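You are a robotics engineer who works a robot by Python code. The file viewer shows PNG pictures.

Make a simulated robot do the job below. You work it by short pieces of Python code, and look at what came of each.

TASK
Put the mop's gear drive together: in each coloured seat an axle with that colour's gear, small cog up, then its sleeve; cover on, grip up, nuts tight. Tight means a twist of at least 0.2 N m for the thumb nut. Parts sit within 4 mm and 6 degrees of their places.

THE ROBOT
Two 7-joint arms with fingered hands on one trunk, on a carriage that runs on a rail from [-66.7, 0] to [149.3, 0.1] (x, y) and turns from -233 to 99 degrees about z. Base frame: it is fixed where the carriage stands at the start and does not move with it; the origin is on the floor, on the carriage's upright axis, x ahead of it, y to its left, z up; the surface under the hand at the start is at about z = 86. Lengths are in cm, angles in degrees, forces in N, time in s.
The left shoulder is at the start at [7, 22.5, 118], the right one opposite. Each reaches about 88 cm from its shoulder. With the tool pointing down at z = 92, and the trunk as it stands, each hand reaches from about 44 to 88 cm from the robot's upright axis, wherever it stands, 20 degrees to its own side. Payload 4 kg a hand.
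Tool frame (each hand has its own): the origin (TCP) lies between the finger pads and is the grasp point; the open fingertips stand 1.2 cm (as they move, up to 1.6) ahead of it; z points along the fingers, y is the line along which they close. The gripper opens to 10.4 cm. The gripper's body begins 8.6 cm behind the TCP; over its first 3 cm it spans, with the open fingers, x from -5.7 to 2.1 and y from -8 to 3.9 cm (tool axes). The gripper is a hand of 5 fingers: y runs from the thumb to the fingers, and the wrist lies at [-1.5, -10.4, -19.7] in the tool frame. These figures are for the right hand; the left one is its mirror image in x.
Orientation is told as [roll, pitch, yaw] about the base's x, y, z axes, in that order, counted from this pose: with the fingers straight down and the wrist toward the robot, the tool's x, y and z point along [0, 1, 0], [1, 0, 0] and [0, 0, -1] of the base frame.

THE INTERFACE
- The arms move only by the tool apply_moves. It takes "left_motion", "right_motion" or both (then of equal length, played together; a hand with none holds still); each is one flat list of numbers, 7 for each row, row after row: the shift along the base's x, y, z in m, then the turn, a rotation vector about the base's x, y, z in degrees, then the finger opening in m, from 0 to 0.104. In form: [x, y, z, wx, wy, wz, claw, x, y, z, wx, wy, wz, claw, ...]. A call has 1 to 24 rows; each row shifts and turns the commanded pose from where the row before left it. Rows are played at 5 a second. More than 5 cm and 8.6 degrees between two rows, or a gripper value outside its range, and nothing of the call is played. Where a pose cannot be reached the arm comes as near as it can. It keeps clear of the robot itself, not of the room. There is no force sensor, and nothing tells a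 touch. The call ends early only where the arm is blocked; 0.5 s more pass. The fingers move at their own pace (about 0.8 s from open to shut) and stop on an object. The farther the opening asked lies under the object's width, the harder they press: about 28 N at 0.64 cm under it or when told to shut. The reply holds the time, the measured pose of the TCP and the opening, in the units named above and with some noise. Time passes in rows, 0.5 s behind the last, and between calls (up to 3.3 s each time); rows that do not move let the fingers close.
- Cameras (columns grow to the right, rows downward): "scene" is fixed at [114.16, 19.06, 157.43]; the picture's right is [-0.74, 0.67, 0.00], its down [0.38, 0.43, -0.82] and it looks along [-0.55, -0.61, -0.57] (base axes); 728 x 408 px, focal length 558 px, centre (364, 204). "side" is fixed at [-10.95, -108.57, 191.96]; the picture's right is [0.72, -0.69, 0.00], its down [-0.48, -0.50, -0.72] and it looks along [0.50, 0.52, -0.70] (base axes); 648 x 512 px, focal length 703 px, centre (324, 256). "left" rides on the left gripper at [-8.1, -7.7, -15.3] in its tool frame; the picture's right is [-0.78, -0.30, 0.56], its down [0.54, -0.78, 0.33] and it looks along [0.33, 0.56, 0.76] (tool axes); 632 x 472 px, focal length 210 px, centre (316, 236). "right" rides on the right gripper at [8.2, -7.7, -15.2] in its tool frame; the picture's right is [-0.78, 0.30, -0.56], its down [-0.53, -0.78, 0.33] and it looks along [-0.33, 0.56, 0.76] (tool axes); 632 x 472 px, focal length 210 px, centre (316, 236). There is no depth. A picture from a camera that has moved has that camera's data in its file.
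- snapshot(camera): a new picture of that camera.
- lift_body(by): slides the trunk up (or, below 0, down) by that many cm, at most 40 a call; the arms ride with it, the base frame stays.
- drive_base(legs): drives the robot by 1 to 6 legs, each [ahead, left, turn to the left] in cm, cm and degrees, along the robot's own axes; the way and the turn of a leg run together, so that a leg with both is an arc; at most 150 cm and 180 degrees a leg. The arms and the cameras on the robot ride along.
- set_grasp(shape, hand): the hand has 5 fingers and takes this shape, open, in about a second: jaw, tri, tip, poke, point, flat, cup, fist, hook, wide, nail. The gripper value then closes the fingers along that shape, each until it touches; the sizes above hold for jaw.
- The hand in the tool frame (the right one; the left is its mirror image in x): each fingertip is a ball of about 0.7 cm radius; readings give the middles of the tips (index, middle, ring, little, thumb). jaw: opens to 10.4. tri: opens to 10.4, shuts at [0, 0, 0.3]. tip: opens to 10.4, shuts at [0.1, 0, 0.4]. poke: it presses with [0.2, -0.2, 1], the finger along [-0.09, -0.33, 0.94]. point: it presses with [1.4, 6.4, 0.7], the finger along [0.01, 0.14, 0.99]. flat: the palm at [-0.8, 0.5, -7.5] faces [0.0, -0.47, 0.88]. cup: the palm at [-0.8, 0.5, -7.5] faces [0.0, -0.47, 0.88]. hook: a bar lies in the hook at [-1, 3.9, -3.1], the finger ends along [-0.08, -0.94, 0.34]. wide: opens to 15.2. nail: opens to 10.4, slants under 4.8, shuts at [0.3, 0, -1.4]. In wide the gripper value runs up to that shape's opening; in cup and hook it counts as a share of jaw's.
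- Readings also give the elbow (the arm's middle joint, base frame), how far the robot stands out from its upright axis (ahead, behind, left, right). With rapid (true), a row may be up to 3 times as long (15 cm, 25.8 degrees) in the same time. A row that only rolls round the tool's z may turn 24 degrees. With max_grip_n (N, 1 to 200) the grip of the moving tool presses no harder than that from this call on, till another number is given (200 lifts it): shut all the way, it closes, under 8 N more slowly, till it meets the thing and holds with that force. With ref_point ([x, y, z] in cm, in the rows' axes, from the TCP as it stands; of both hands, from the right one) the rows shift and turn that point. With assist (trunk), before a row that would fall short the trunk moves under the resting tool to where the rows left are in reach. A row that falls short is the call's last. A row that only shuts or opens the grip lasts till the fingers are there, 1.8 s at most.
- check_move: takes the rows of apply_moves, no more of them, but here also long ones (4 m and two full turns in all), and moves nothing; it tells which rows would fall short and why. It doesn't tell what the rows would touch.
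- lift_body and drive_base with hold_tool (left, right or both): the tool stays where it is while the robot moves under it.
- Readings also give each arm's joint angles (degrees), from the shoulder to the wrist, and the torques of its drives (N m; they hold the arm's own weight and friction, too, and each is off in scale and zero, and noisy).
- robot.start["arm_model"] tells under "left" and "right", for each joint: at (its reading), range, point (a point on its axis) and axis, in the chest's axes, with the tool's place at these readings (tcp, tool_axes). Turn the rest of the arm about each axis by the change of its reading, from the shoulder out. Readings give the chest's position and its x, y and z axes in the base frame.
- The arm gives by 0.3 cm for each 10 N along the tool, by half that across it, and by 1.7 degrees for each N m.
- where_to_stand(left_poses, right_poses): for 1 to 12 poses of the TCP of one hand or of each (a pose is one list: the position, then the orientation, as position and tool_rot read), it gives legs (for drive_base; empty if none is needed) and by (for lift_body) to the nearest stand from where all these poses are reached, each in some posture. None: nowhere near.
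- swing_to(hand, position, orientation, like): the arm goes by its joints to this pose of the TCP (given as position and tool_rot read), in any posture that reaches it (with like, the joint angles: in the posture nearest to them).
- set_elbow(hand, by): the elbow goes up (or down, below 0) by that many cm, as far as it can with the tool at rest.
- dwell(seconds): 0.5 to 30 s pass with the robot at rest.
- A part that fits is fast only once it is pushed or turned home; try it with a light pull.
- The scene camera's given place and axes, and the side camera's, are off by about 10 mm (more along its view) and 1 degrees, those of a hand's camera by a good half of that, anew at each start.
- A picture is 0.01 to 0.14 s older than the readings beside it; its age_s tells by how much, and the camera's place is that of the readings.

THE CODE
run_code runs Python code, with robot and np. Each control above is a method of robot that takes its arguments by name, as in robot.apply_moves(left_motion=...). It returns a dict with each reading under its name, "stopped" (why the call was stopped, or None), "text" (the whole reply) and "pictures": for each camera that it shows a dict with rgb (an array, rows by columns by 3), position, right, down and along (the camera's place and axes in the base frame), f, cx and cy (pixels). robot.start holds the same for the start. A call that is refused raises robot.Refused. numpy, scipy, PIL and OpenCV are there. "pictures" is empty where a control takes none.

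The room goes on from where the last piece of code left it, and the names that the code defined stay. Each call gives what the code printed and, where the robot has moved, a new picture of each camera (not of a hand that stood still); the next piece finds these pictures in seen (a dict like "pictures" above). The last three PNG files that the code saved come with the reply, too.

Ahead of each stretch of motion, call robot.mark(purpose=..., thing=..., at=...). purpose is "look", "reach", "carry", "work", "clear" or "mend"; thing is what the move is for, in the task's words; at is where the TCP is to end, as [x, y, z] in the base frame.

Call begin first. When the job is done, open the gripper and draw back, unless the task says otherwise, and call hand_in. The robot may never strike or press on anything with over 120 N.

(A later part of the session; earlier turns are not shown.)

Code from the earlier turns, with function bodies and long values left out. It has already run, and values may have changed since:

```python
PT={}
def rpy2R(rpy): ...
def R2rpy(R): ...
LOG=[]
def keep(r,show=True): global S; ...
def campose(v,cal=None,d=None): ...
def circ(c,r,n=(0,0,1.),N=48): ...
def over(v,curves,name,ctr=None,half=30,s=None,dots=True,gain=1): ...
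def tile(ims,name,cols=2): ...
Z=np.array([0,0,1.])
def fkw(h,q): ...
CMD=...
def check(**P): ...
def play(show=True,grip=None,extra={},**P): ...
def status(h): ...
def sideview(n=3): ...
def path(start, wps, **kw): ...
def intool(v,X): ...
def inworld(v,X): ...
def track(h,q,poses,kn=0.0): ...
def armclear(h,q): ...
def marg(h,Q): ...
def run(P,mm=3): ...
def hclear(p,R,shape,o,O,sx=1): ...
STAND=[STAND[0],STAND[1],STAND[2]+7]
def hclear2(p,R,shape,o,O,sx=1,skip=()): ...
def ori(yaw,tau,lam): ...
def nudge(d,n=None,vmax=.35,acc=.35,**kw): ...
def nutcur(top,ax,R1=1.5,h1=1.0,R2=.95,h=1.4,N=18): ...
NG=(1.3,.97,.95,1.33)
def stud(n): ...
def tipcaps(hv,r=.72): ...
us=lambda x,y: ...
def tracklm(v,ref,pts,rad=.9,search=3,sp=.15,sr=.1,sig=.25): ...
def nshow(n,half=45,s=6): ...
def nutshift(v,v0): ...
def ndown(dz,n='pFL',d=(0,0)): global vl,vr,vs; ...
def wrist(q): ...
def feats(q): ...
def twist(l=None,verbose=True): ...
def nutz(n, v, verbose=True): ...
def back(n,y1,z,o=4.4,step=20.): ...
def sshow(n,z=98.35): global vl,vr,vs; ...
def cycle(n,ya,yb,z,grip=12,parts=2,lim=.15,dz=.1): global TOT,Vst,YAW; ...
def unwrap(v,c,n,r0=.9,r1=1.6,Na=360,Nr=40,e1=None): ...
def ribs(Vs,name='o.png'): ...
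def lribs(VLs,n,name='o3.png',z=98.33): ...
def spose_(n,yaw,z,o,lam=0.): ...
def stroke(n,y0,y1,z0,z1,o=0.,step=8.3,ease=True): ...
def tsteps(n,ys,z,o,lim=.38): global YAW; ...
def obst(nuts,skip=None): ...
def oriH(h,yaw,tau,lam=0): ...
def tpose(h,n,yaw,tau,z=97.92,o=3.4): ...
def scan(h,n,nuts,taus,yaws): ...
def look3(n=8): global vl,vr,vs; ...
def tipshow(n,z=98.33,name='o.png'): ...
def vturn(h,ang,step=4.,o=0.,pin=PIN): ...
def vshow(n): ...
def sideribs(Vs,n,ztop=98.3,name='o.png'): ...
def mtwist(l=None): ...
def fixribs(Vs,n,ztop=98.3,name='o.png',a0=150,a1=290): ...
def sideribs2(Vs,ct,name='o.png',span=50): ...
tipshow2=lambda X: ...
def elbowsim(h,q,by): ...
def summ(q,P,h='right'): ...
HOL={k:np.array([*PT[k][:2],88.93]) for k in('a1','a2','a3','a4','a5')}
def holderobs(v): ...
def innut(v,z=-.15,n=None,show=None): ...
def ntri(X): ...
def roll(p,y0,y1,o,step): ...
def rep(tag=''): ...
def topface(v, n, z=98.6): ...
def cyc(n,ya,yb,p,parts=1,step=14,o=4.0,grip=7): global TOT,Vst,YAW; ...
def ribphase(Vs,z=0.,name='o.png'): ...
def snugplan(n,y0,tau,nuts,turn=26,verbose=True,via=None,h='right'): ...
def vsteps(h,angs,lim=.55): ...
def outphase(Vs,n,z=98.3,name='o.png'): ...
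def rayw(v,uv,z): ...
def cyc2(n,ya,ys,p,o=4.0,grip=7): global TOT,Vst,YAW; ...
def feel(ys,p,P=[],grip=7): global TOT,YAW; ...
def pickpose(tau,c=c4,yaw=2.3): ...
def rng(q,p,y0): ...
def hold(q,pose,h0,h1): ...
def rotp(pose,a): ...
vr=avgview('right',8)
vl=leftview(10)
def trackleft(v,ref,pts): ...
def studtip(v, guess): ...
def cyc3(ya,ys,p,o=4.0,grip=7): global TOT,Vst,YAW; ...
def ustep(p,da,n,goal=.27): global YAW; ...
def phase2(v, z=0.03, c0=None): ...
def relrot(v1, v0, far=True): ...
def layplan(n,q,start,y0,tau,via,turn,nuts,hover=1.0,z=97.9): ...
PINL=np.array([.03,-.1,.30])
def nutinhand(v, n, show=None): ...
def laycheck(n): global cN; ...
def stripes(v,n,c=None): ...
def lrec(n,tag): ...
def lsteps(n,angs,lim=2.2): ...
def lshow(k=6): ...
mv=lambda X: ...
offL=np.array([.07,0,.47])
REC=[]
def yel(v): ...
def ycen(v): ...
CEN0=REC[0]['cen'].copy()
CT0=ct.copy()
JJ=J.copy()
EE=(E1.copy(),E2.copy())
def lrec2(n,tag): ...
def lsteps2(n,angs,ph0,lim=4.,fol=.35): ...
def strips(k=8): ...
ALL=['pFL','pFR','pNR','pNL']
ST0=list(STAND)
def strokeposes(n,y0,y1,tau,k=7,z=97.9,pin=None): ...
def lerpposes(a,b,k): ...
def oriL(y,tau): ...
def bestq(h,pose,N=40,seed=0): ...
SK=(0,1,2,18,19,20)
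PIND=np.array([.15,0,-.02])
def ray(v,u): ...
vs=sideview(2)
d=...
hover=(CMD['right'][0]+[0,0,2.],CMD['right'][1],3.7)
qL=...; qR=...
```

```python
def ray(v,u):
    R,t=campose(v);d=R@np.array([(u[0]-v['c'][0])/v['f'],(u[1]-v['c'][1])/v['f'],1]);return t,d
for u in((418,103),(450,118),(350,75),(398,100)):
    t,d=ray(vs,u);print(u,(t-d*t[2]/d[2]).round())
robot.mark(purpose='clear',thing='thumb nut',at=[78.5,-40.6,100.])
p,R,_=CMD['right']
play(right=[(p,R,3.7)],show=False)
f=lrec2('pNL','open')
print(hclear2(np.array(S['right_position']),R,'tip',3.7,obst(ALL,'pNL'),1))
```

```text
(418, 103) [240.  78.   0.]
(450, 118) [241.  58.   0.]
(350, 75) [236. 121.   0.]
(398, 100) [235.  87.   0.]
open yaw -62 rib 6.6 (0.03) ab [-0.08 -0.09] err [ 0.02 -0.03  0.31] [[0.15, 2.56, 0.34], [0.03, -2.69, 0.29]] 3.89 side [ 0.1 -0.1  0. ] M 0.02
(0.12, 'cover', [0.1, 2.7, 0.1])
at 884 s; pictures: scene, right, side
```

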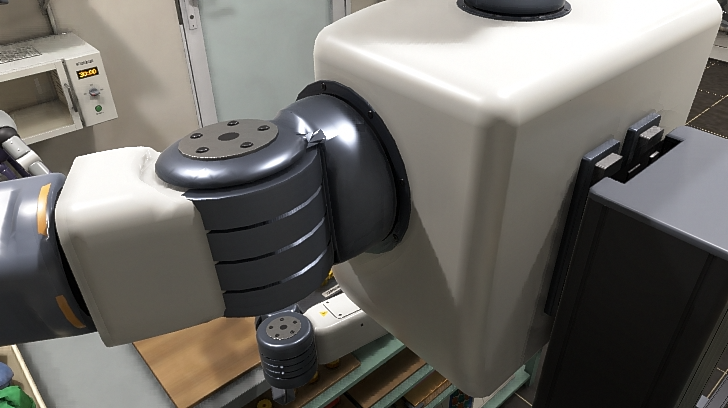

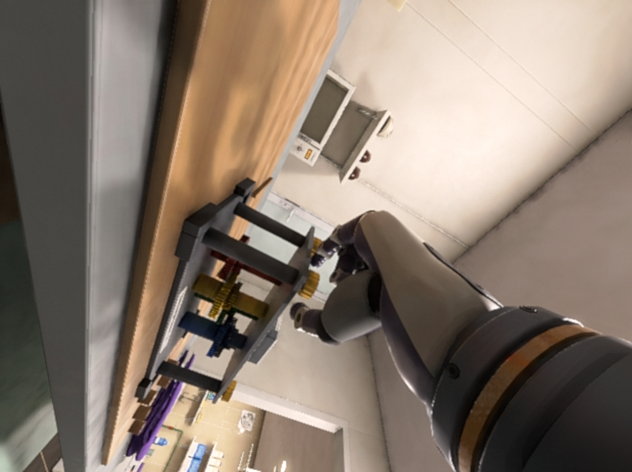

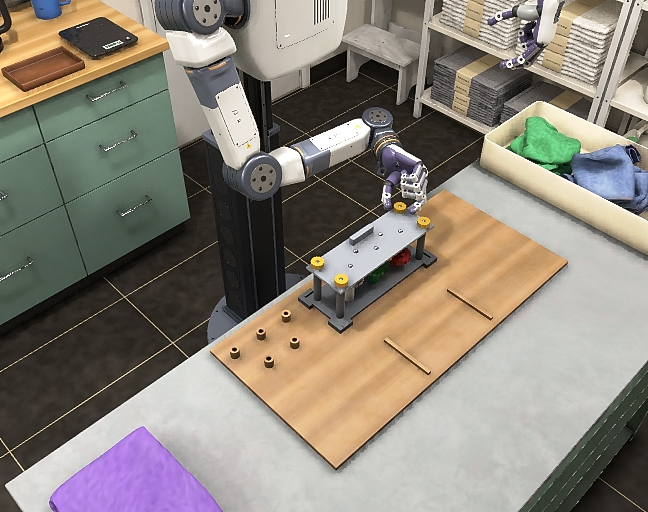

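```python
print(S['chest position'],STAND)
robot.mark(purpose='reach',thing='thumb nut',at=[78.4,-47.0,99.])
p,R,_=CMD['right']
play(right=path(CMD['right'],[(p+[0,0,3.],R,None)],vmax=1.2,acc=.7),show=False)
r=keep(robot.drive_base(legs=[[0,24,0]],hold_tool='both'),False);print(r['text'][:400])
status('right');status('left');print(S['robot x, y, heading'],S['chest position'])
```

```text
[78.5, 0.04, 136.96] [78.4, -89.83, 137.0]
time_s: 890.9
left_position: [106.6, -39.86, 124.6]
left_tool_rot: [-20.3, 53.3, -94.4]
left_opening: 7.35
left_shape: tri
left_fingertips: [[-0.92, 4.26, 0.43], [0.88, 4.38, 0.45], [2.46, -0.74, -5.55], [3.71, -0.82, -6.08], [-0.03, -4.46, 0.27]]
left_joint angles: [85.8, 33.8, -73.0, 104.3, -70.2, 95.5, -96.4]
left_joint torques: [16.27, -0.62, 8.36, -1.85, 0.42, -0.02, 0.05]
left_elbow: [142.68
t 890.9 right pos [ 78.51 -40.71 101.2 ] err [-0.02 -0.07  0.54] rot [-79.4, -0.4, -62.1] rerr [-0.07 -0.72 -0.1 ] open 3.89 
  tips [[0.04, 2.59, 0.43], [-0.79, -0.44, -4.8], [-2.47, -0.68, -5.65], [-3.57, -0.8, -6.21], [0.03, -2.69, 0.29]] 
  q [11.1, 38.9, -72.3, 121.0, -59.4, -98.1, 11.5] tau [6.53, 4.72, 1.84, 5.35, -0.66, -0.05, 0.19]
t 890.9 left pos [106.6  -39.86 124.6 ] err [0.16 0.2  0.03] rot [-20.3, 53.3, -94.4] rerr [0.05 0.02 0.02] open 7.35 
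  tips [[-0.92, 4.26, 0.43], [0.88, 4.38, 0.45], [2.46, -0.74, -5.55], [3.71, -0.82, -6.08], [-0.03, -4.46, 0.27]] 
  q [85.8, 33.8, -73.0, 104.3, -70.2, 95.5, -96.4] tau [16.27, -0.62, 8.36, -1.85, 0.42, -0.02, 0.05]
[102.29, -0.16, -89.8] [102.48, 0.12, 136.87]
at 891 s; pictures: scene, right, side
```

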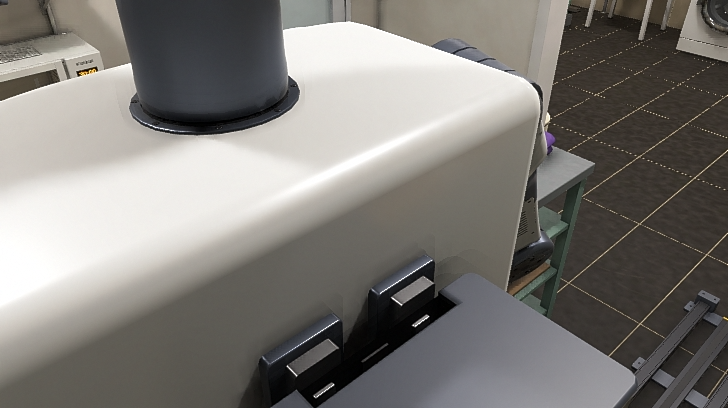

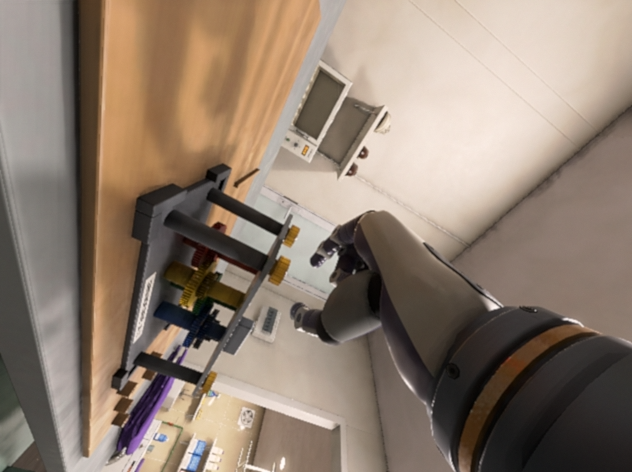

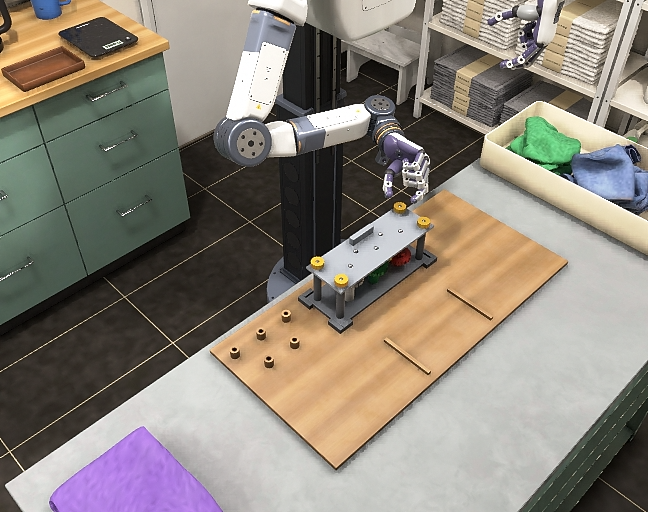

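```python
STAND[0]=102.4;STAND[2]=136.95
offL=np.array([0,-.05,.45]);ZP=97.85
def gpose(n,y,tau=-80,dz=0.,o=3.7):
    R=ori(y,tau,0);return (np.array([*PT[n][:2],ZP+dz])-R@PIND-offL,R,o)
g=gpose('pFL',-79)
P=path(CMD['right'],[(g[0]+[0,0,2.4],g[1],None),(g[0]+[0,0,1.3],g[1],None)],vmax=1.2,wmax=8.3,acc=.6,rnd=.6)
print(min(hclear2(p+offL,R,'tip',o,obst(ALL),1)[:2] for p,R,o in P))
print(summ(S['right_joint angles'],P+[gpose('pFL',y) for y in np.arange(-79,-130,-5)])[0])
print(hclear2(g[0]+offL,g[1],'tip',3.7,obst(ALL),1),hclear(g[0]+offL,g[1],'tip',3.7,obst(ALL,'pFL'),1))
run(P)
look3(10);n='pFL';cN=nutinhand(vr,n);print('nut by camera',intool(vr,cN).round(2),'by readings',intool(vr,[*PT[n][:2],98.33]).round(2))
c=np.array([*PT[n][:2],98.33]);T=inworld(vr,np.array(S['right_fingertips'])[[0,4]])+c-cN
tile([over(v,[circ(c_,.68,c_-campose(v)[1],20) for c_ in T]+nutcur(c,Z,*NG)[:1],None,half=22,s=13,gain=1.2) for v in (vl,vs)]+[over(vr,nutcur(cN,Z,1.26,.97,.85,1.33)[:2],None,half=22,s=13,gain=1.2)],'o.png',cols=3)
```

```text
(0.83, 'pFLn')
marg 0 min|j6| 98 end [  24.   -8.  -26.   60.  -75. -115.   16.] arm 8.2 maxstep 6
(0.18, 'cover', [0.0, -2.8, -0.1]) (0.47, 'pNLn', [0.0, -3.7, -2.1])
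8 [  18.   25.  -64.  102.  -54. -104.   11.] marg 10.8 j2 38 clear 8.5 every row is in reach
t 892.9 right pos [ 78.51 -47.13  99.31] err [ 0.17 -0.17  0.47] rot [-79.6, -0.1, -79.0] rerr [-0.02 -0.41  0.  ] open 3.89 
  tips [[0.04, 2.59, 0.43], [-0.79, -0.44, -4.8], [-2.47, -0.68, -5.65], [-3.57, -0.8, -6.21], [0.03, -2.69, 0.29]] 
  q [13.1, 22.8, -57.6, 102.8, -58.5, -99.3, 7.6] tau [9.08, 1.18, 1.67, 5.51, -0.72, 0.03, 0.14]
tool [ 78.36 -47.06  99.34] [-79.69  -0.2  -79.05]
nut by camera [ 0.94 -0.15  0.15] by readings [ 1.   -0.06  0.14]
at 893 s; pictures: scene, right, side, o.png
```

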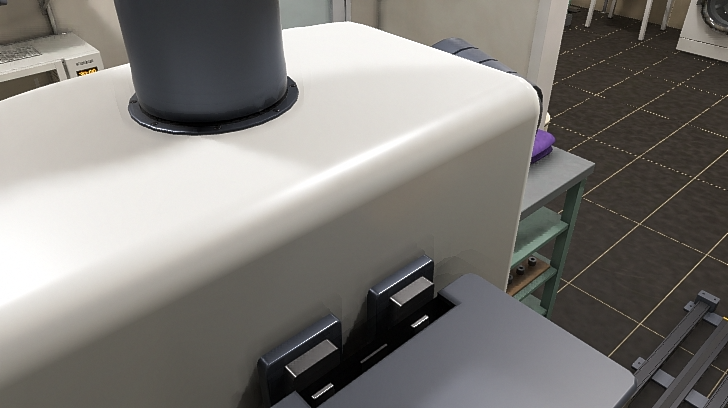

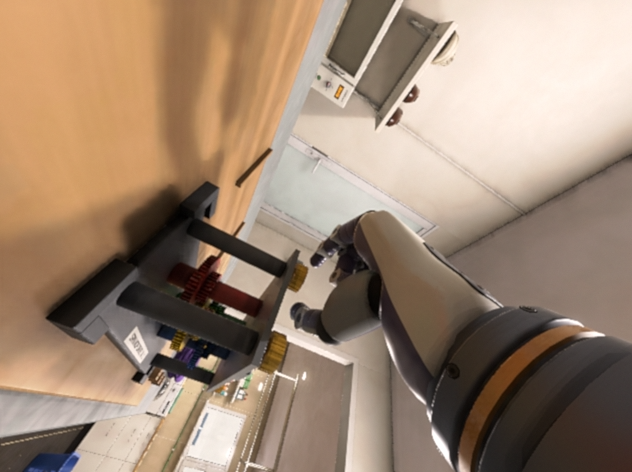

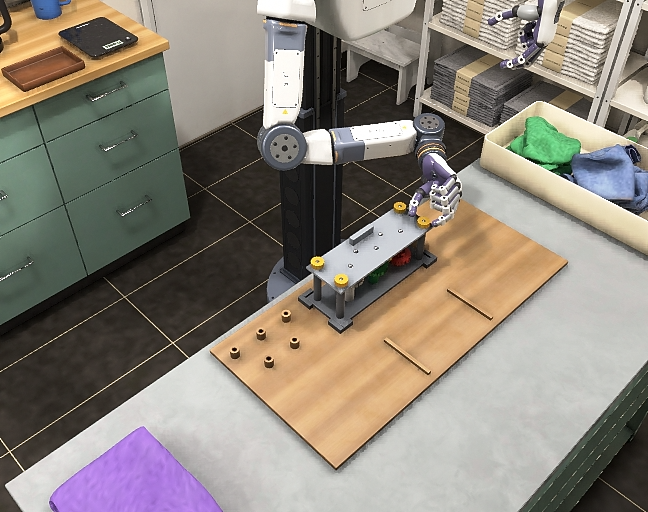

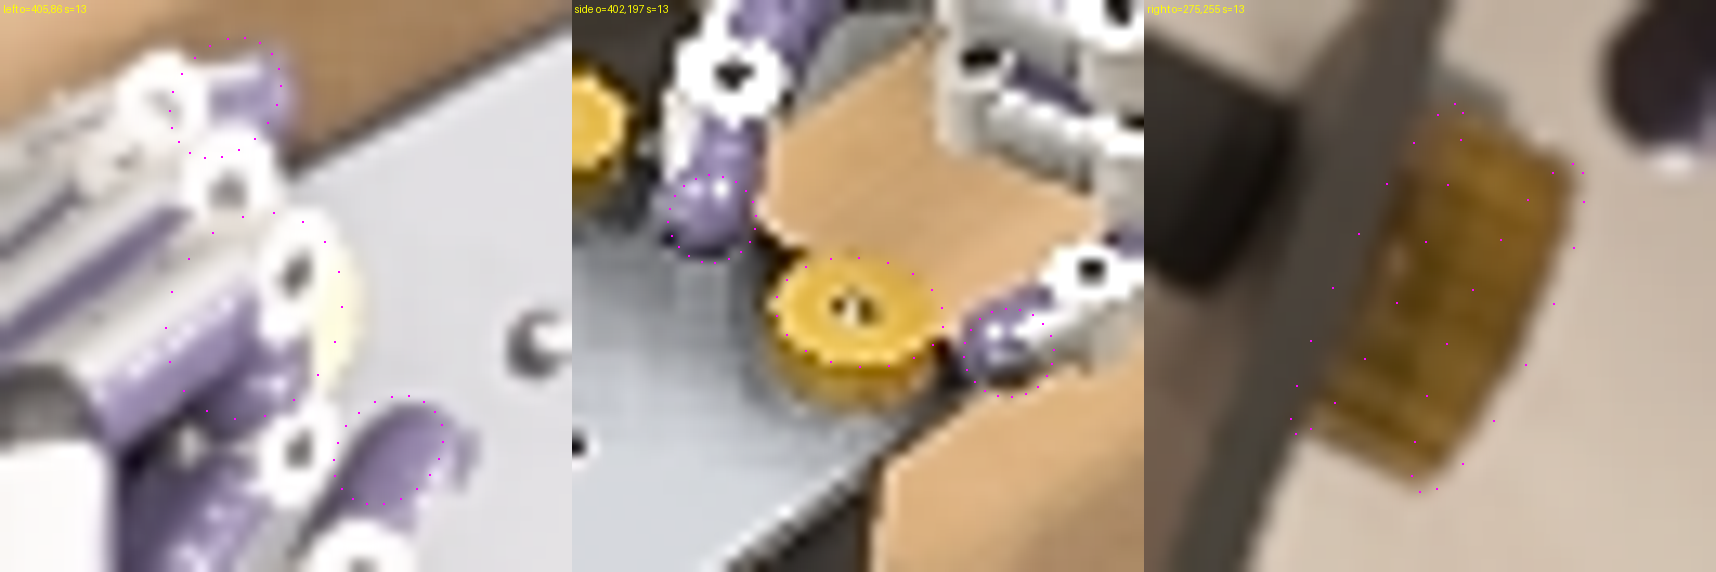

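```python
R=CMD['right'][1]
nudge(np.array([0,0,-1.3])+R@[0,-.08,0],vmax=.6,acc=.4,show=False)
REC4=REC;REC=[];CUR='pFL'
ph,f=lrec2('pFL','open');v=REC[-1]['v'];print('camera',intool(v,nutinhand(v,'pFL')).round(2),'readings',intool(v,[*PT['pFL'][:2],98.33]).round(2),(ycen(v)+[280,250]).round(2))
lshow(1);strips(1);outphase([REC[-1]['vs']],'pFL',name='p.png')
```

```text
open yaw -79 rib 9.8 (0.01) ab [-0.3  -0.02] err [ 0.06 -0.05  0.48] [[0.04, 2.59, 0.43], [0.03, -2.69, 0.29]] 3.89 side [ 0.   0.2 -0.1] M -0.04
camera [-0.47 -0.05  0.01] readings [-0.27  0.14  0.03] [311.67 282.84]
[ 78.36 -46.88  98.3 ]
['10.8(1.2)', '-4.7(1.5)', '0.0(6.7)', '4.8(4.5)']
at 894 s; pictures: scene, right, side, o.png, s.png, p.png
```

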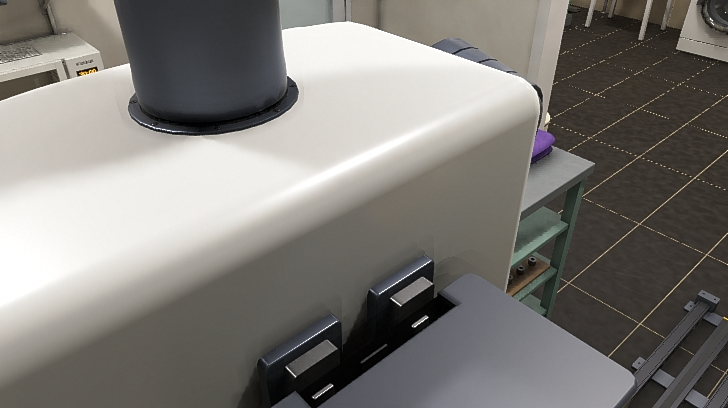

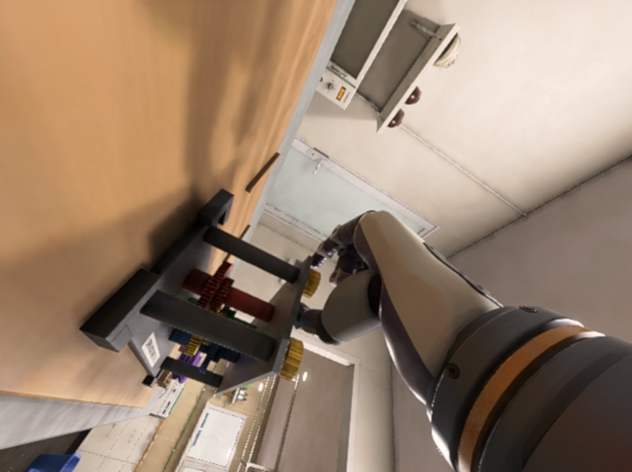

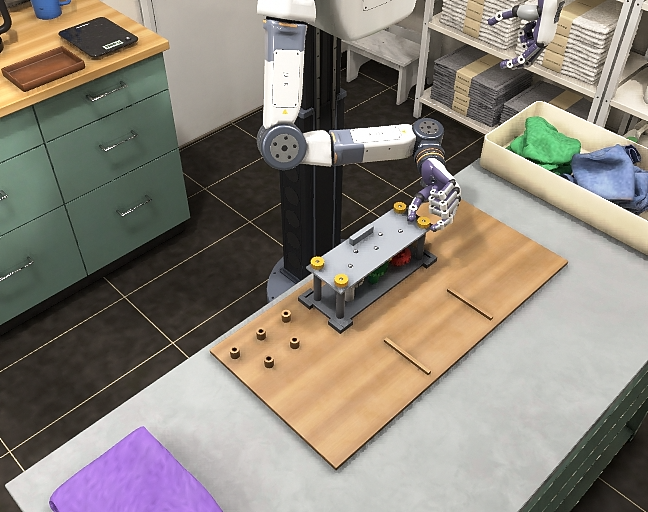

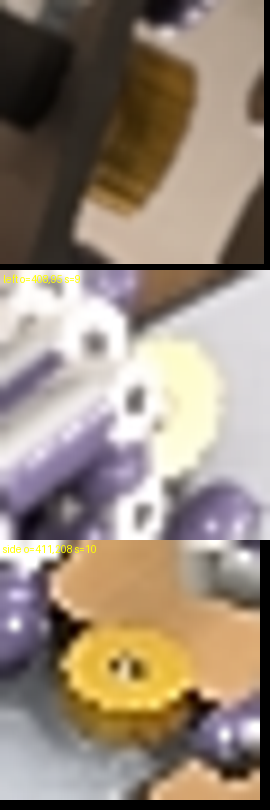

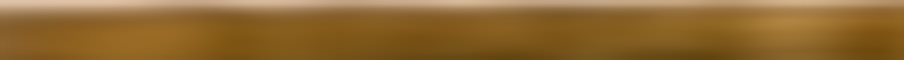

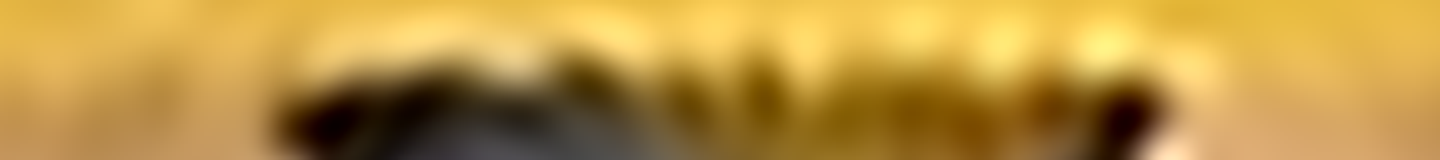

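```python
robot.mark(purpose='work',thing='thumb nut',at=[78.4,-47.0,98.])
p,R,_=CMD['right'];h=R[:,2]*[1,1,0];p=p+h*.08
play(right=[(p,R,0.),(p,R,0.)],grip=20,show=False)
def srec(n,tag,k=12):
    ph,f=lrec2(n,tag);REC[-1]['vs']=sideview(k);return f
REC[0]['vs']=REC[0]['vs']
f=srec('pFL','shut')
T=np.array(S['right_fingertips'])[[0,4]]
if T[0,1]-T[1,1]>3.0 and np.linalg.norm(f)<5:
    play(right=vturn('right',6,step=3.,pin=PIND),show=False);f=srec('pFL','turn')
lshow(3);strips(3);outphase([r['vs'] for r in REC],'pFL',name='p.png')
```

```text
shut yaw -79 rib 1.1 (0.02) ab [-0.56  0.  ] err [ 0.07 -0.1   0.39] [[-0.03, 1.57, 0.3], [0.05, -1.7, 0.3]] 1.82 side [ 1.   0.8 -0.5] M -0.23
turn yaw -85 rib 3.8 (0.01) ab [-0.52  0.01] err [ 0.05 -0.11  0.38] [[0.02, 1.46, 0.38], [0.05, -1.7, 0.3]] 1.72 side [ 1.   1.  -0.6] M -0.27
[ 78.36 -46.88  98.3 ]
['10.8(1.2)', '-4.7(1.5)', '0.0(6.7)', '4.8(4.5)']
['-6.0(2.8)', '-2.4(2.0)', '-0.7(7.2)', '2.4(2.3)']
['-7.1(2.9)', '-2.7(4.5)', '-1.2(5.0)', '2.0(2.5)']
at 897 s; pictures: scene, right, side, o.png, s.png, p.png
```

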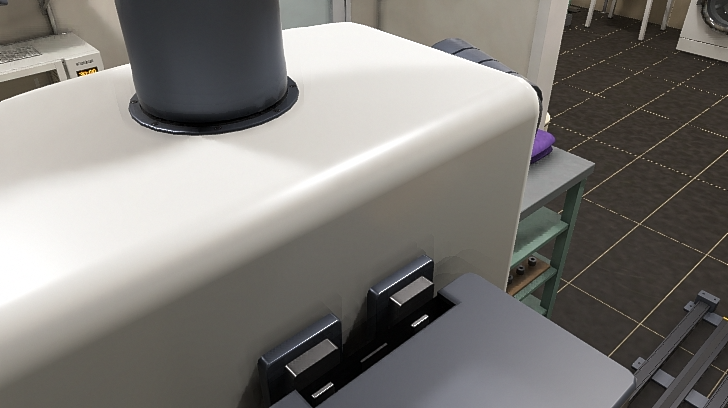

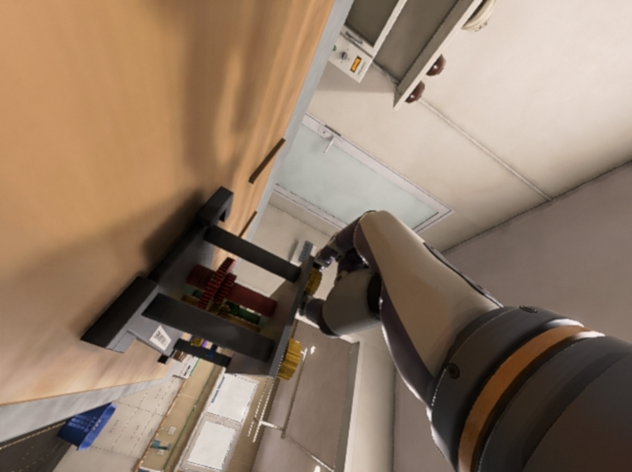

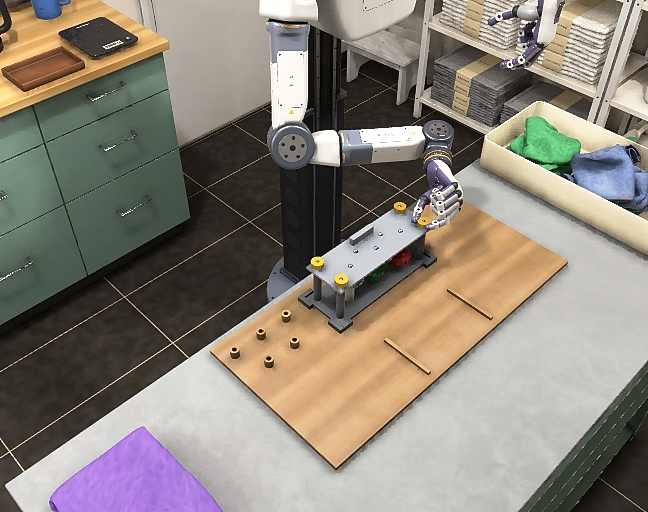

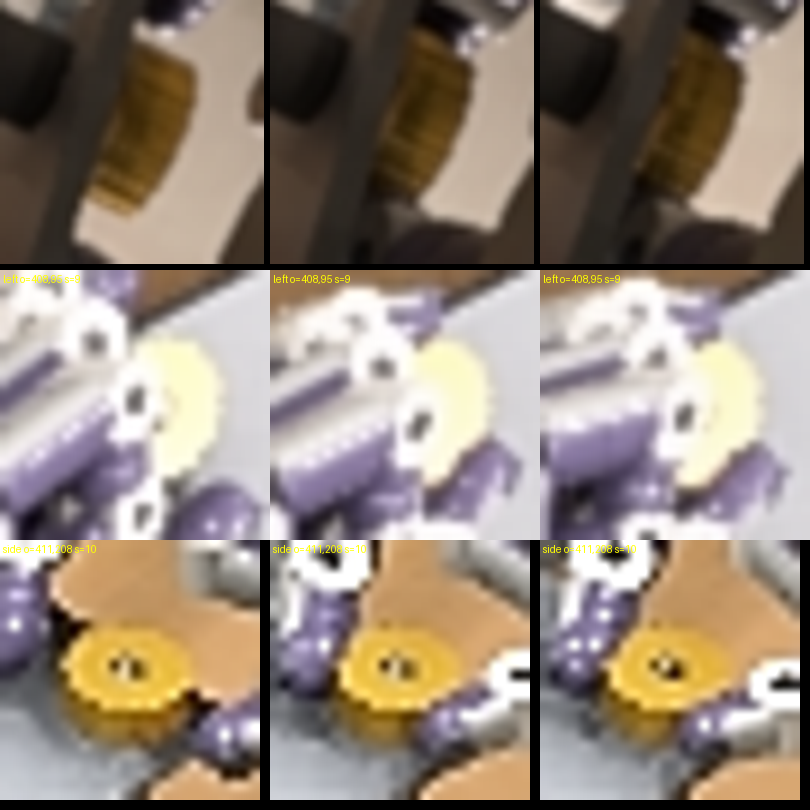

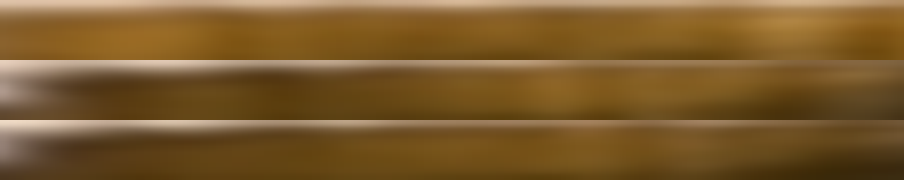

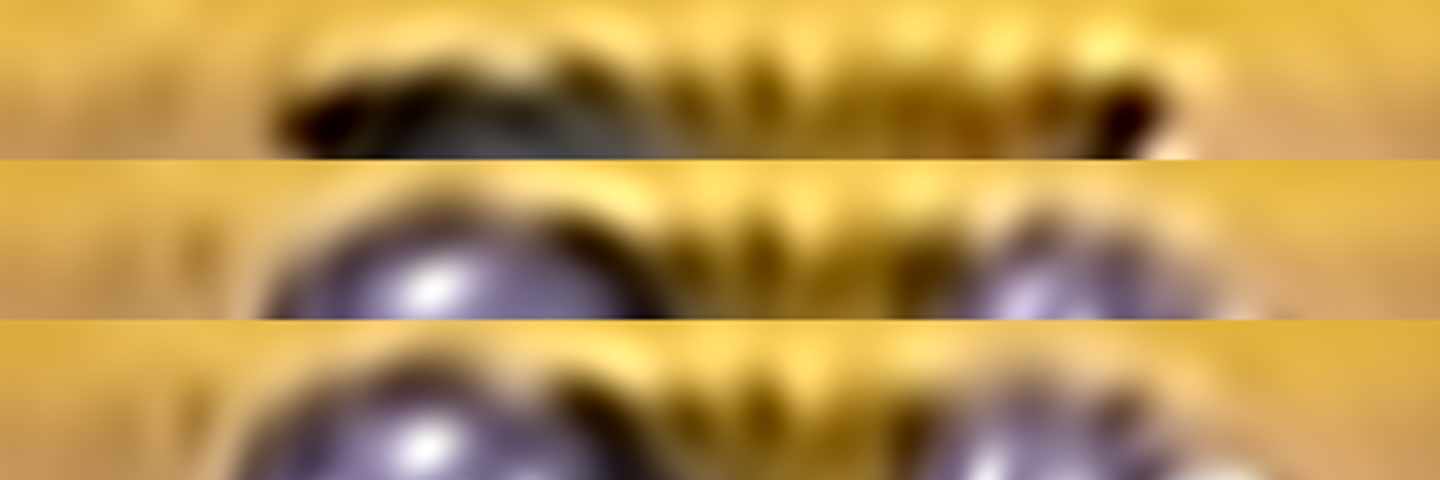

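```python
def ssteps(n,angs,lim=5.):
    for a in angs:
        P=vturn('right',a,step=3.,pin=PIND)
        if not check(right=P).startswith('every row'): print('out of reach');return False
        play(right=P,show=False);f=srec(n,'turn');T=np.array(S['right_fingertips'])[[0,4]]
        if np.linalg.norm(f)>lim or T[0,1]-T[1,1]<2.8: print('slip sign');return False
    return True
ssteps('pFL',[6,6]);status('right')
lshow(4);strips(5);outphase([r['vs'] for r in REC],'pFL',name='p.png')
```

```text
turn yaw -91 rib 3.2 (0.02) ab [-0.51  0.04] err [-0.18 -0.15  0.39] [[-0.03, 1.46, 0.33], [0.01, -1.63, 0.32]] 1.68 side [ 2.1  0.1 -0.2] M -0.07
turn yaw -97 rib 7.9 (0.01) ab [-0.47  0.11] err [-0.21 -0.07  0.33] [[-0.04, 1.37, 0.32], [-0.05, -1.54, 0.27]] 1.68 side [ 2.3  0.4 -0.4] M -0.17
t 898.2 right pos [ 78.04 -46.95  97.87] err [-0.21 -0.07  0.33] rot [-79.9, -0.3, -97.0] rerr [-0.31 -0.06  0.  ] open 1.68 
  tips [[-0.04, 1.37, 0.32], [-0.79, -0.26, -5.9], [-2.43, -0.34, -6.51], [-3.72, -0.52, -7.14], [-0.05, -1.54, 0.27]] 
  q [14.2, 10.6, -48.3, 88.6, -64.4, -106.4, 8.4] tau [9.93, -5.78, -1.18, 6.26, -0.25, 0.16, 0.21]
[ 78.36 -46.88  98.3 ]
['10.8(1.2)', '-4.7(1.5)', '0.0(6.7)', '4.8(4.5)']
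['-6.0(2.8)', '-2.4(2.0)', '-0.7(7.2)', '2.4(2.3)']
['-7.1(2.9)', '-2.7(4.5)', '-1.2(5.0)', '2.0(2.5)']
['5.5(0.4)', '-3.6(4.7)', '-1.6(6.7)', '3.7(4.1)']
['-4.8(5.8)', '-4.7(2.7)', '-0.5(8.0)', '2.9(3.3)']
at 898 s; pictures: scene, right, side, o.png, s.png, p.png
```

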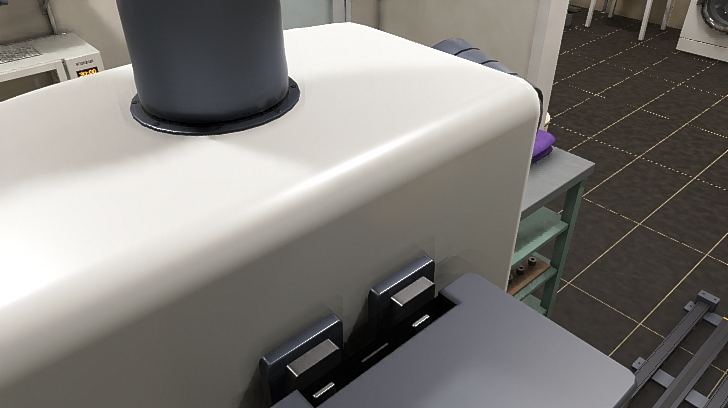

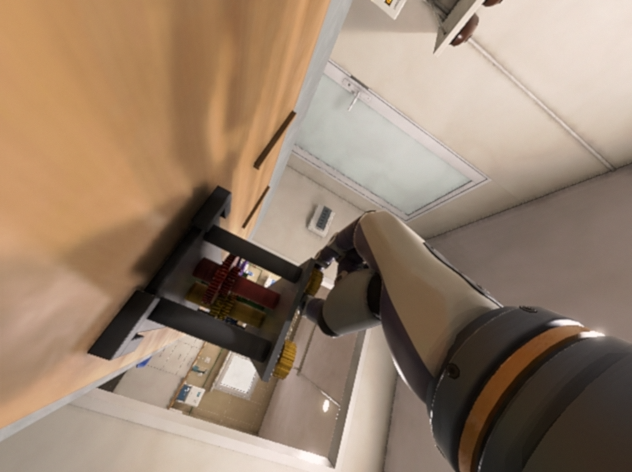

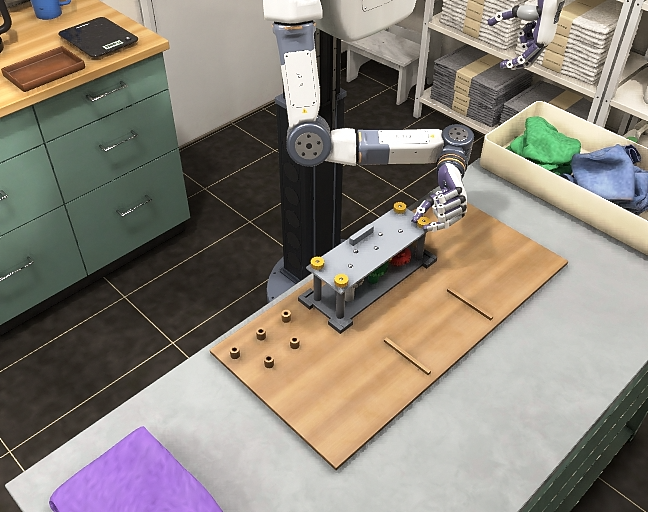

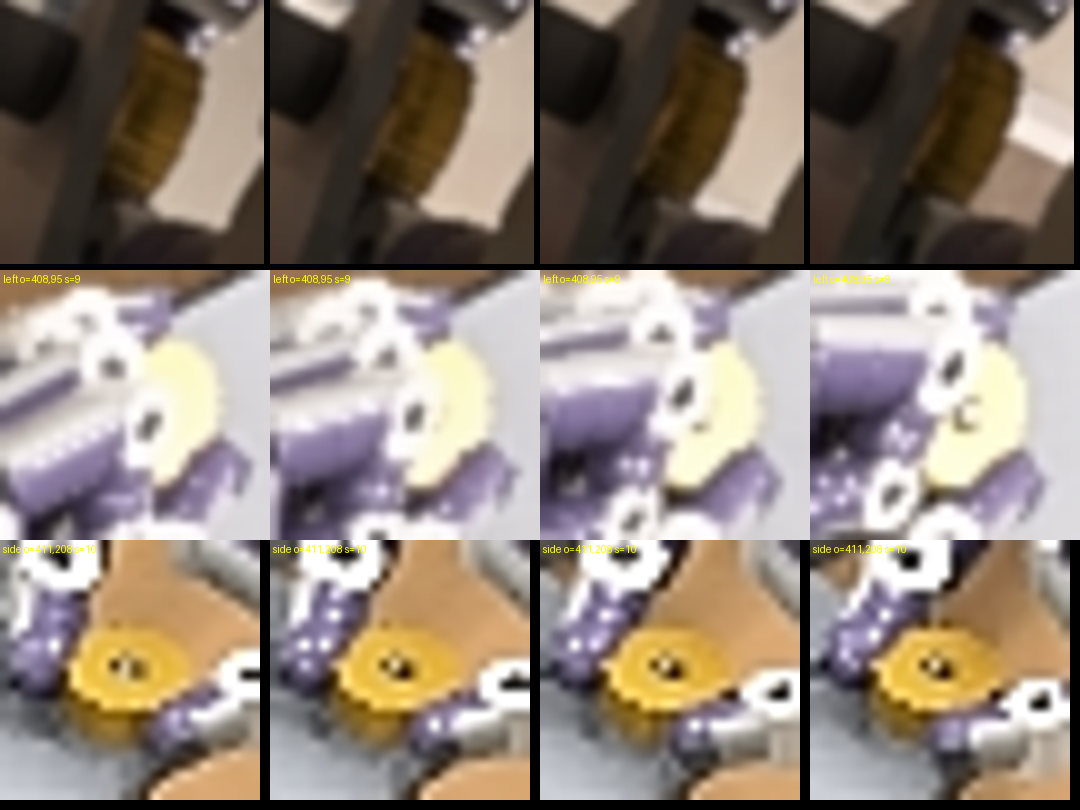

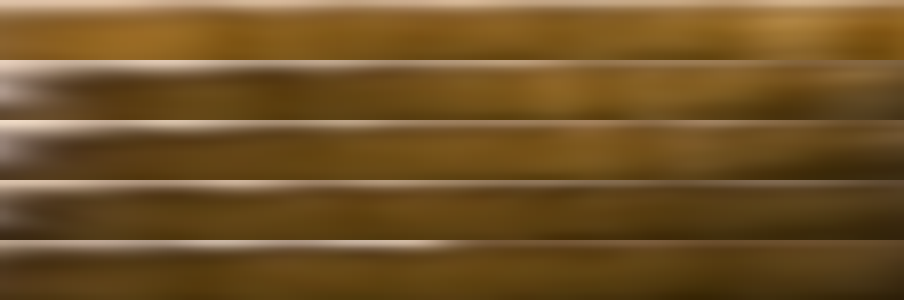

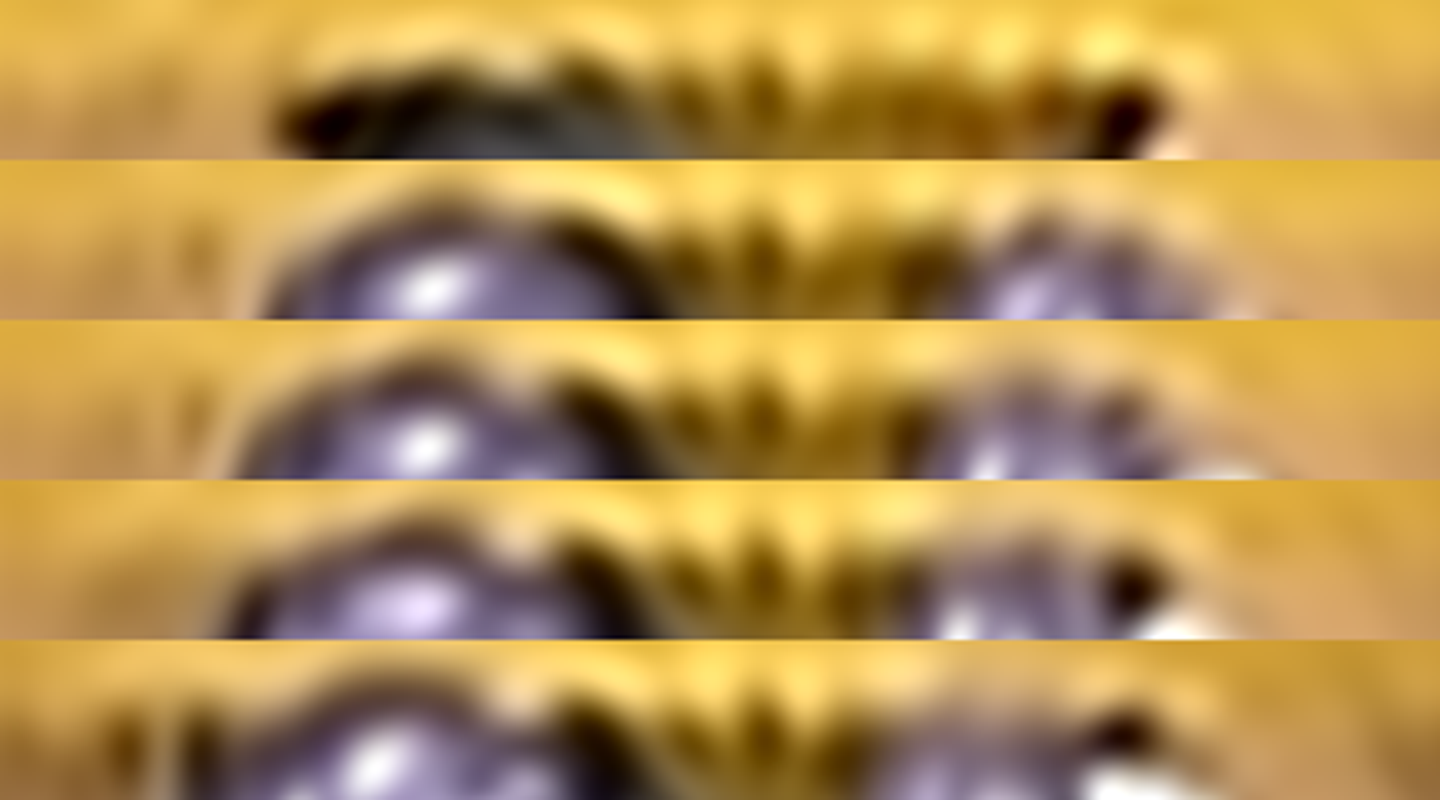

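```python
robot.mark(purpose='clear',thing='thumb nut',at=[78.4,-47.,110.])
p,R,_=CMD['right']
P=[(p,R,3.7)];play(right=P,show=False);f=srec('pFL','open')
R2=ori(-60,-80,0)
P=path(CMD['right'],[(p+[0,0,3.],R,None),(p+[-3,0,13.],R2,None)],vmax=3.,wmax=8.3,acc=1.,rnd=1.5)
print(min(hclear2(p+offL,R,'tip',o,obst(ALL,'pFL'),1,skip=SK)[:2] for p,R,o in P[1:]),summ(S['right_joint angles'],P)[0])
run(P)
outphase([REC[0]['vs'],REC[-1]['vs'],sideview(12)],'pFL',name='p.png')
```

```text
open yaw -97 rib 9.4 (0.02) ab [-0.27  0.01] err [ 0.1  -0.03  0.46] [[0.02, 2.61, 0.43], [-0.07, -2.64, 0.31]] 3.82 side [ 0.4  0.1 -0.1] M -0.03
(1.93, 'pNLn') marg 7 min|j6| 86 end [  8.  40. -49. 131. -49. -86.  -7.] arm 9.3 maxstep 8
9 [  8.  40. -49. 131. -49. -86.  -7.] marg 7.3 j2 40 clear 9.3 every row is in reach
t 901.9 right pos [ 75.33 -46.85 110.94] err [0.08 0.03 0.4 ] rot [-79.3, -0.5, -60.0] rerr [-0.08 -0.86  0.  ] open 3.82 
  tips [[0.02, 2.61, 0.43], [-0.9, -0.39, -4.71], [-2.56, -0.71, -5.48], [-3.59, -0.76, -6.18], [-0.07, -2.64, 0.31]] 
  q [4.6, 37.0, -43.8, 132.0, -48.9, -83.0, -9.9] tau [8.03, 4.71, 2.38, 5.42, -0.69, 0.22, 0.18]
[ 78.36 -46.88  98.3 ]
['10.8(1.2)', '-4.7(1.5)', '0.0(6.7)', '4.8(4.5)']
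['-6.6(3.3)', '-5.7(1.9)', '-0.3(5.6)', '4.3(3.5)']
['-6.1(0.7)', '-0.9(0.9)', '0.0(5.6)', '3.2(1.9)']
at 902 s; pictures: scene, right, side, p.png
```

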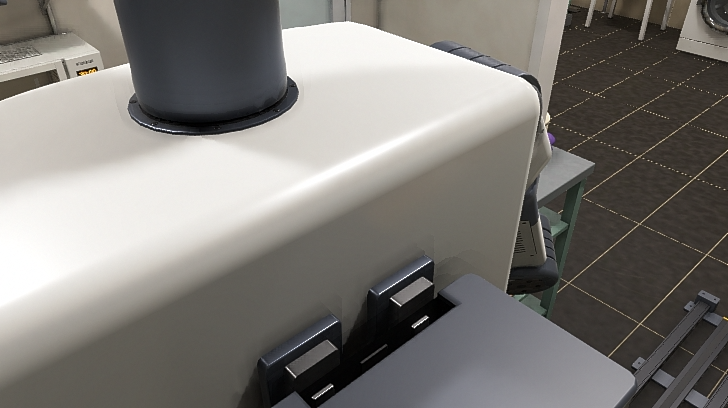

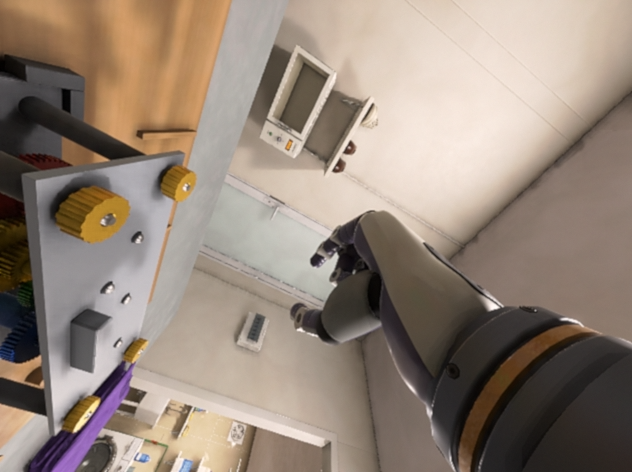

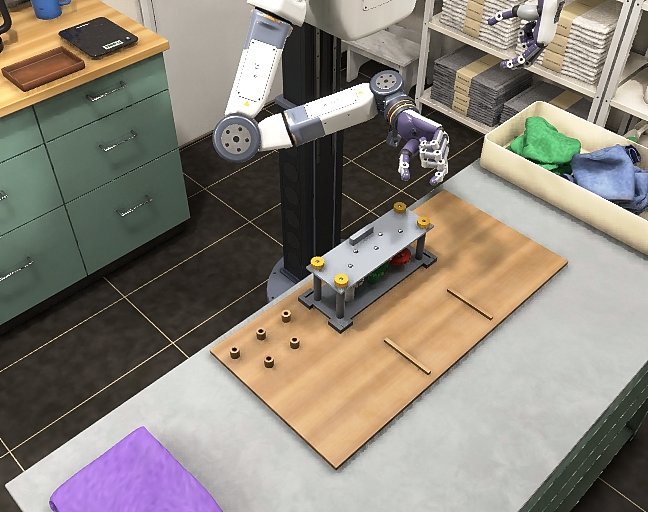

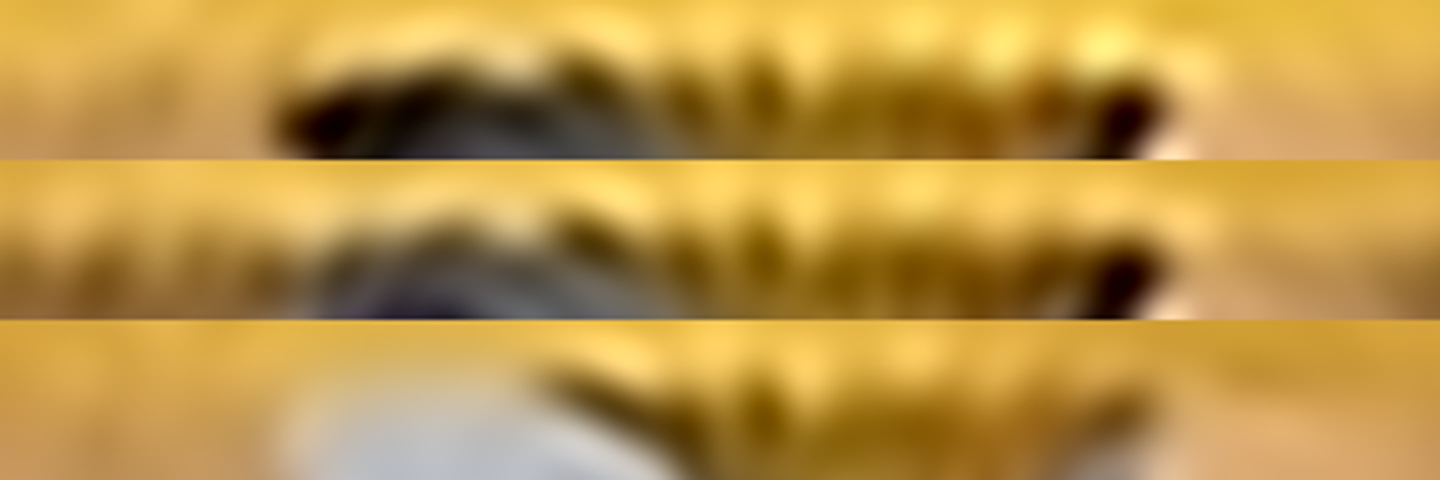

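```python
ST1=list(STAND);STAND[0]=58.4
q0=np.array(S['right_joint angles'])
def obs2(skip=None):
    O=obst(ALL,skip)
    for k,h in HOL.items(): O['h'+k]=(h[0],h[1],1.0,89.0)
    return O
for y0,dz,back in((100,6,4),(95,6,4)):
    g=gpose('pFR',y0,-78);pre=(g[0]+[-back,0,dz],g[1],3.7)
    for q in bestq('right',pre,N=20):
        if q[5]<0 or abs(q[4])>90: continue
        Q=np.linspace(q0,q,25);cl=[hclear2(*fkw('right',x)[:2],'tip',3.7,obs2(),1)[:2] for x in Q]
        T=lerpposes(pre,g,4)+[gpose('pFR',y,-78) for y in np.linspace(y0,70,6)]
        print(y0,q.round(),min(cl),'zmin',min(fkw('right',x)[0][2] for x in Q).round(1),'ymin',min(fkw('right',x)[0][1] for x in Q).round(1),'arm',round(min(armclear('right',x)[0] for x in Q),1),summ(q,T)[0])
print([ (y,hclear2(gpose('pFR',y,-78)[0]+offL,ori(y,-78,0),'tip',3.7,{k:v for k,v in obs2().items() if k[0]=='h'},1,skip=range(0,84))) for y in (100,85,70)])
print([ (y,hclear2(gpose('pNR',y,-80)[0]+offL,ori(y,-80,0),'tip',3.7,{k:v for k,v in obs2().items() if k[0]=='h'},1,skip=range(0,84))) for y in (85,70,55,40,25)])
STAND[:]=ST1
```

```text
100 [ 61.  29. -86.  56. -32. 103. -19.] (0.08, 'pFRn') zmin 99.8 ymin -58.2 arm 3.5 marg 12 min|j6| 65 end [ 47.  39. -81.  75. -28.  65. -17.] arm 0.8 maxstep 8
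95 [ 59.  33. -85.  61. -31.  97. -17.] (0.83, 'pFRn') zmin 100.5 ymin -58.0 arm 3.8 marg 18 min|j6| 65 end [ 46.  39. -81.  75. -28.  65. -17.] arm 0.8 maxstep 6
[(100, (3.38, 'board', [8.2, -7.7, -15.2])), (85, (3.38, 'board', [8.2, -7.7, -15.2])), (70, (1.99, 'ha5', [8.2, -7.7, -15.2]))]
[(85, (0.96, 'ha5', [8.2, -7.7, -15.2])), (70, (1.76, 'ha5', [8.2, -7.7, -15.2])), (55, (1.71, 'ha3', [8.2, -7.7, -15.2])), (40, (3.31, 'board', [8.2, -7.7, -15.2])), (25, (4.51, 'table', [8.2, -7.7, -15.2]))]
at 902 s; pictures: none, as the robot has not moved
```

```python
robot.mark(purpose='reach',thing='thumb nut',at=[54.7,-46.8,99.])
r=keep(robot.drive_base(legs=[[0,-44,0]]),False);print(r['stopped'],S['robot x, y, heading'],S['chest position'])
STAND[0]=S['chest position'][0]
for h in('right','left'): CMD[h][0]=CMD[h][0]+[-44,0,0]
status('right')
g=gpose('pFR',98,-78);pre=(g[0]+[-6,0,12],g[1],3.7);q0=np.array(S['right_joint angles'])
qs=[q for q in bestq('right',pre,N=20) if q[5]>0 and abs(q[4])<90];q=qs[0]
Q=np.linspace(q0,q,25);cl=min(hclear2(*fkw('right',x)[:2],'tip',3.7,obs2(),1)[:2] for x in Q);print(q.round(),cl)
if not r['stopped'] and cl[0]>3:
    r=keep(robot.swing_to(hand='right',position=pre[0].tolist(),orientation=R2rpy(pre[1]).tolist(),like=q.tolist()),False);print(r['stopped'])
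    CMD['right']=[pre[0].copy(),pre[1],3.7];status('right');print(S['right_elbow'])
```

```text
None [57.98, -0.11, -90.0] [58.14, -0.01, 136.96]
t 905.1 right pos [ 30.97 -46.92 110.99] err [-0.28 -0.04  0.45] rot [-79.2, -0.5, -60.2] rerr [-0.03 -0.94 -0.2 ] open 3.82 
  tips [[0.02, 2.61, 0.43], [-0.9, -0.39, -4.71], [-2.56, -0.71, -5.48], [-3.59, -0.76, -6.18], [-0.07, -2.64, 0.31]] 
  q [4.7, 37.0, -43.8, 132.0, -48.9, -83.1, -10.0] tau [7.78, 5.32, 2.96, 6.02, -0.57, 0.32, 0.12]
[ 63.  37. -82.  67. -30. 101. -11.] (5.58, 'pFRs')
None
t 909.9 right pos [ 48.57 -46.76 109.56] err [-0.22  0.    0.02] rot [-77.9, -0.1, 98.1] rerr [0.09 0.11 0.1 ] open 3.79 
  tips [[0.02, 2.61, 0.43], [-0.9, -0.39, -4.71], [-2.56, -0.71, -5.48], [-3.59, -0.76, -6.18], [-0.07, -2.64, 0.31]] 
  q [63.4, 36.8, -82.2, 67.2, -29.8, 100.9, -10.9] tau [18.79, 2.45, 5.53, 1.11, 1.01, 0.25, 0.12]
[16.81, -32.55, 124.39]
at 910 s; pictures: scene, right, left, side
```

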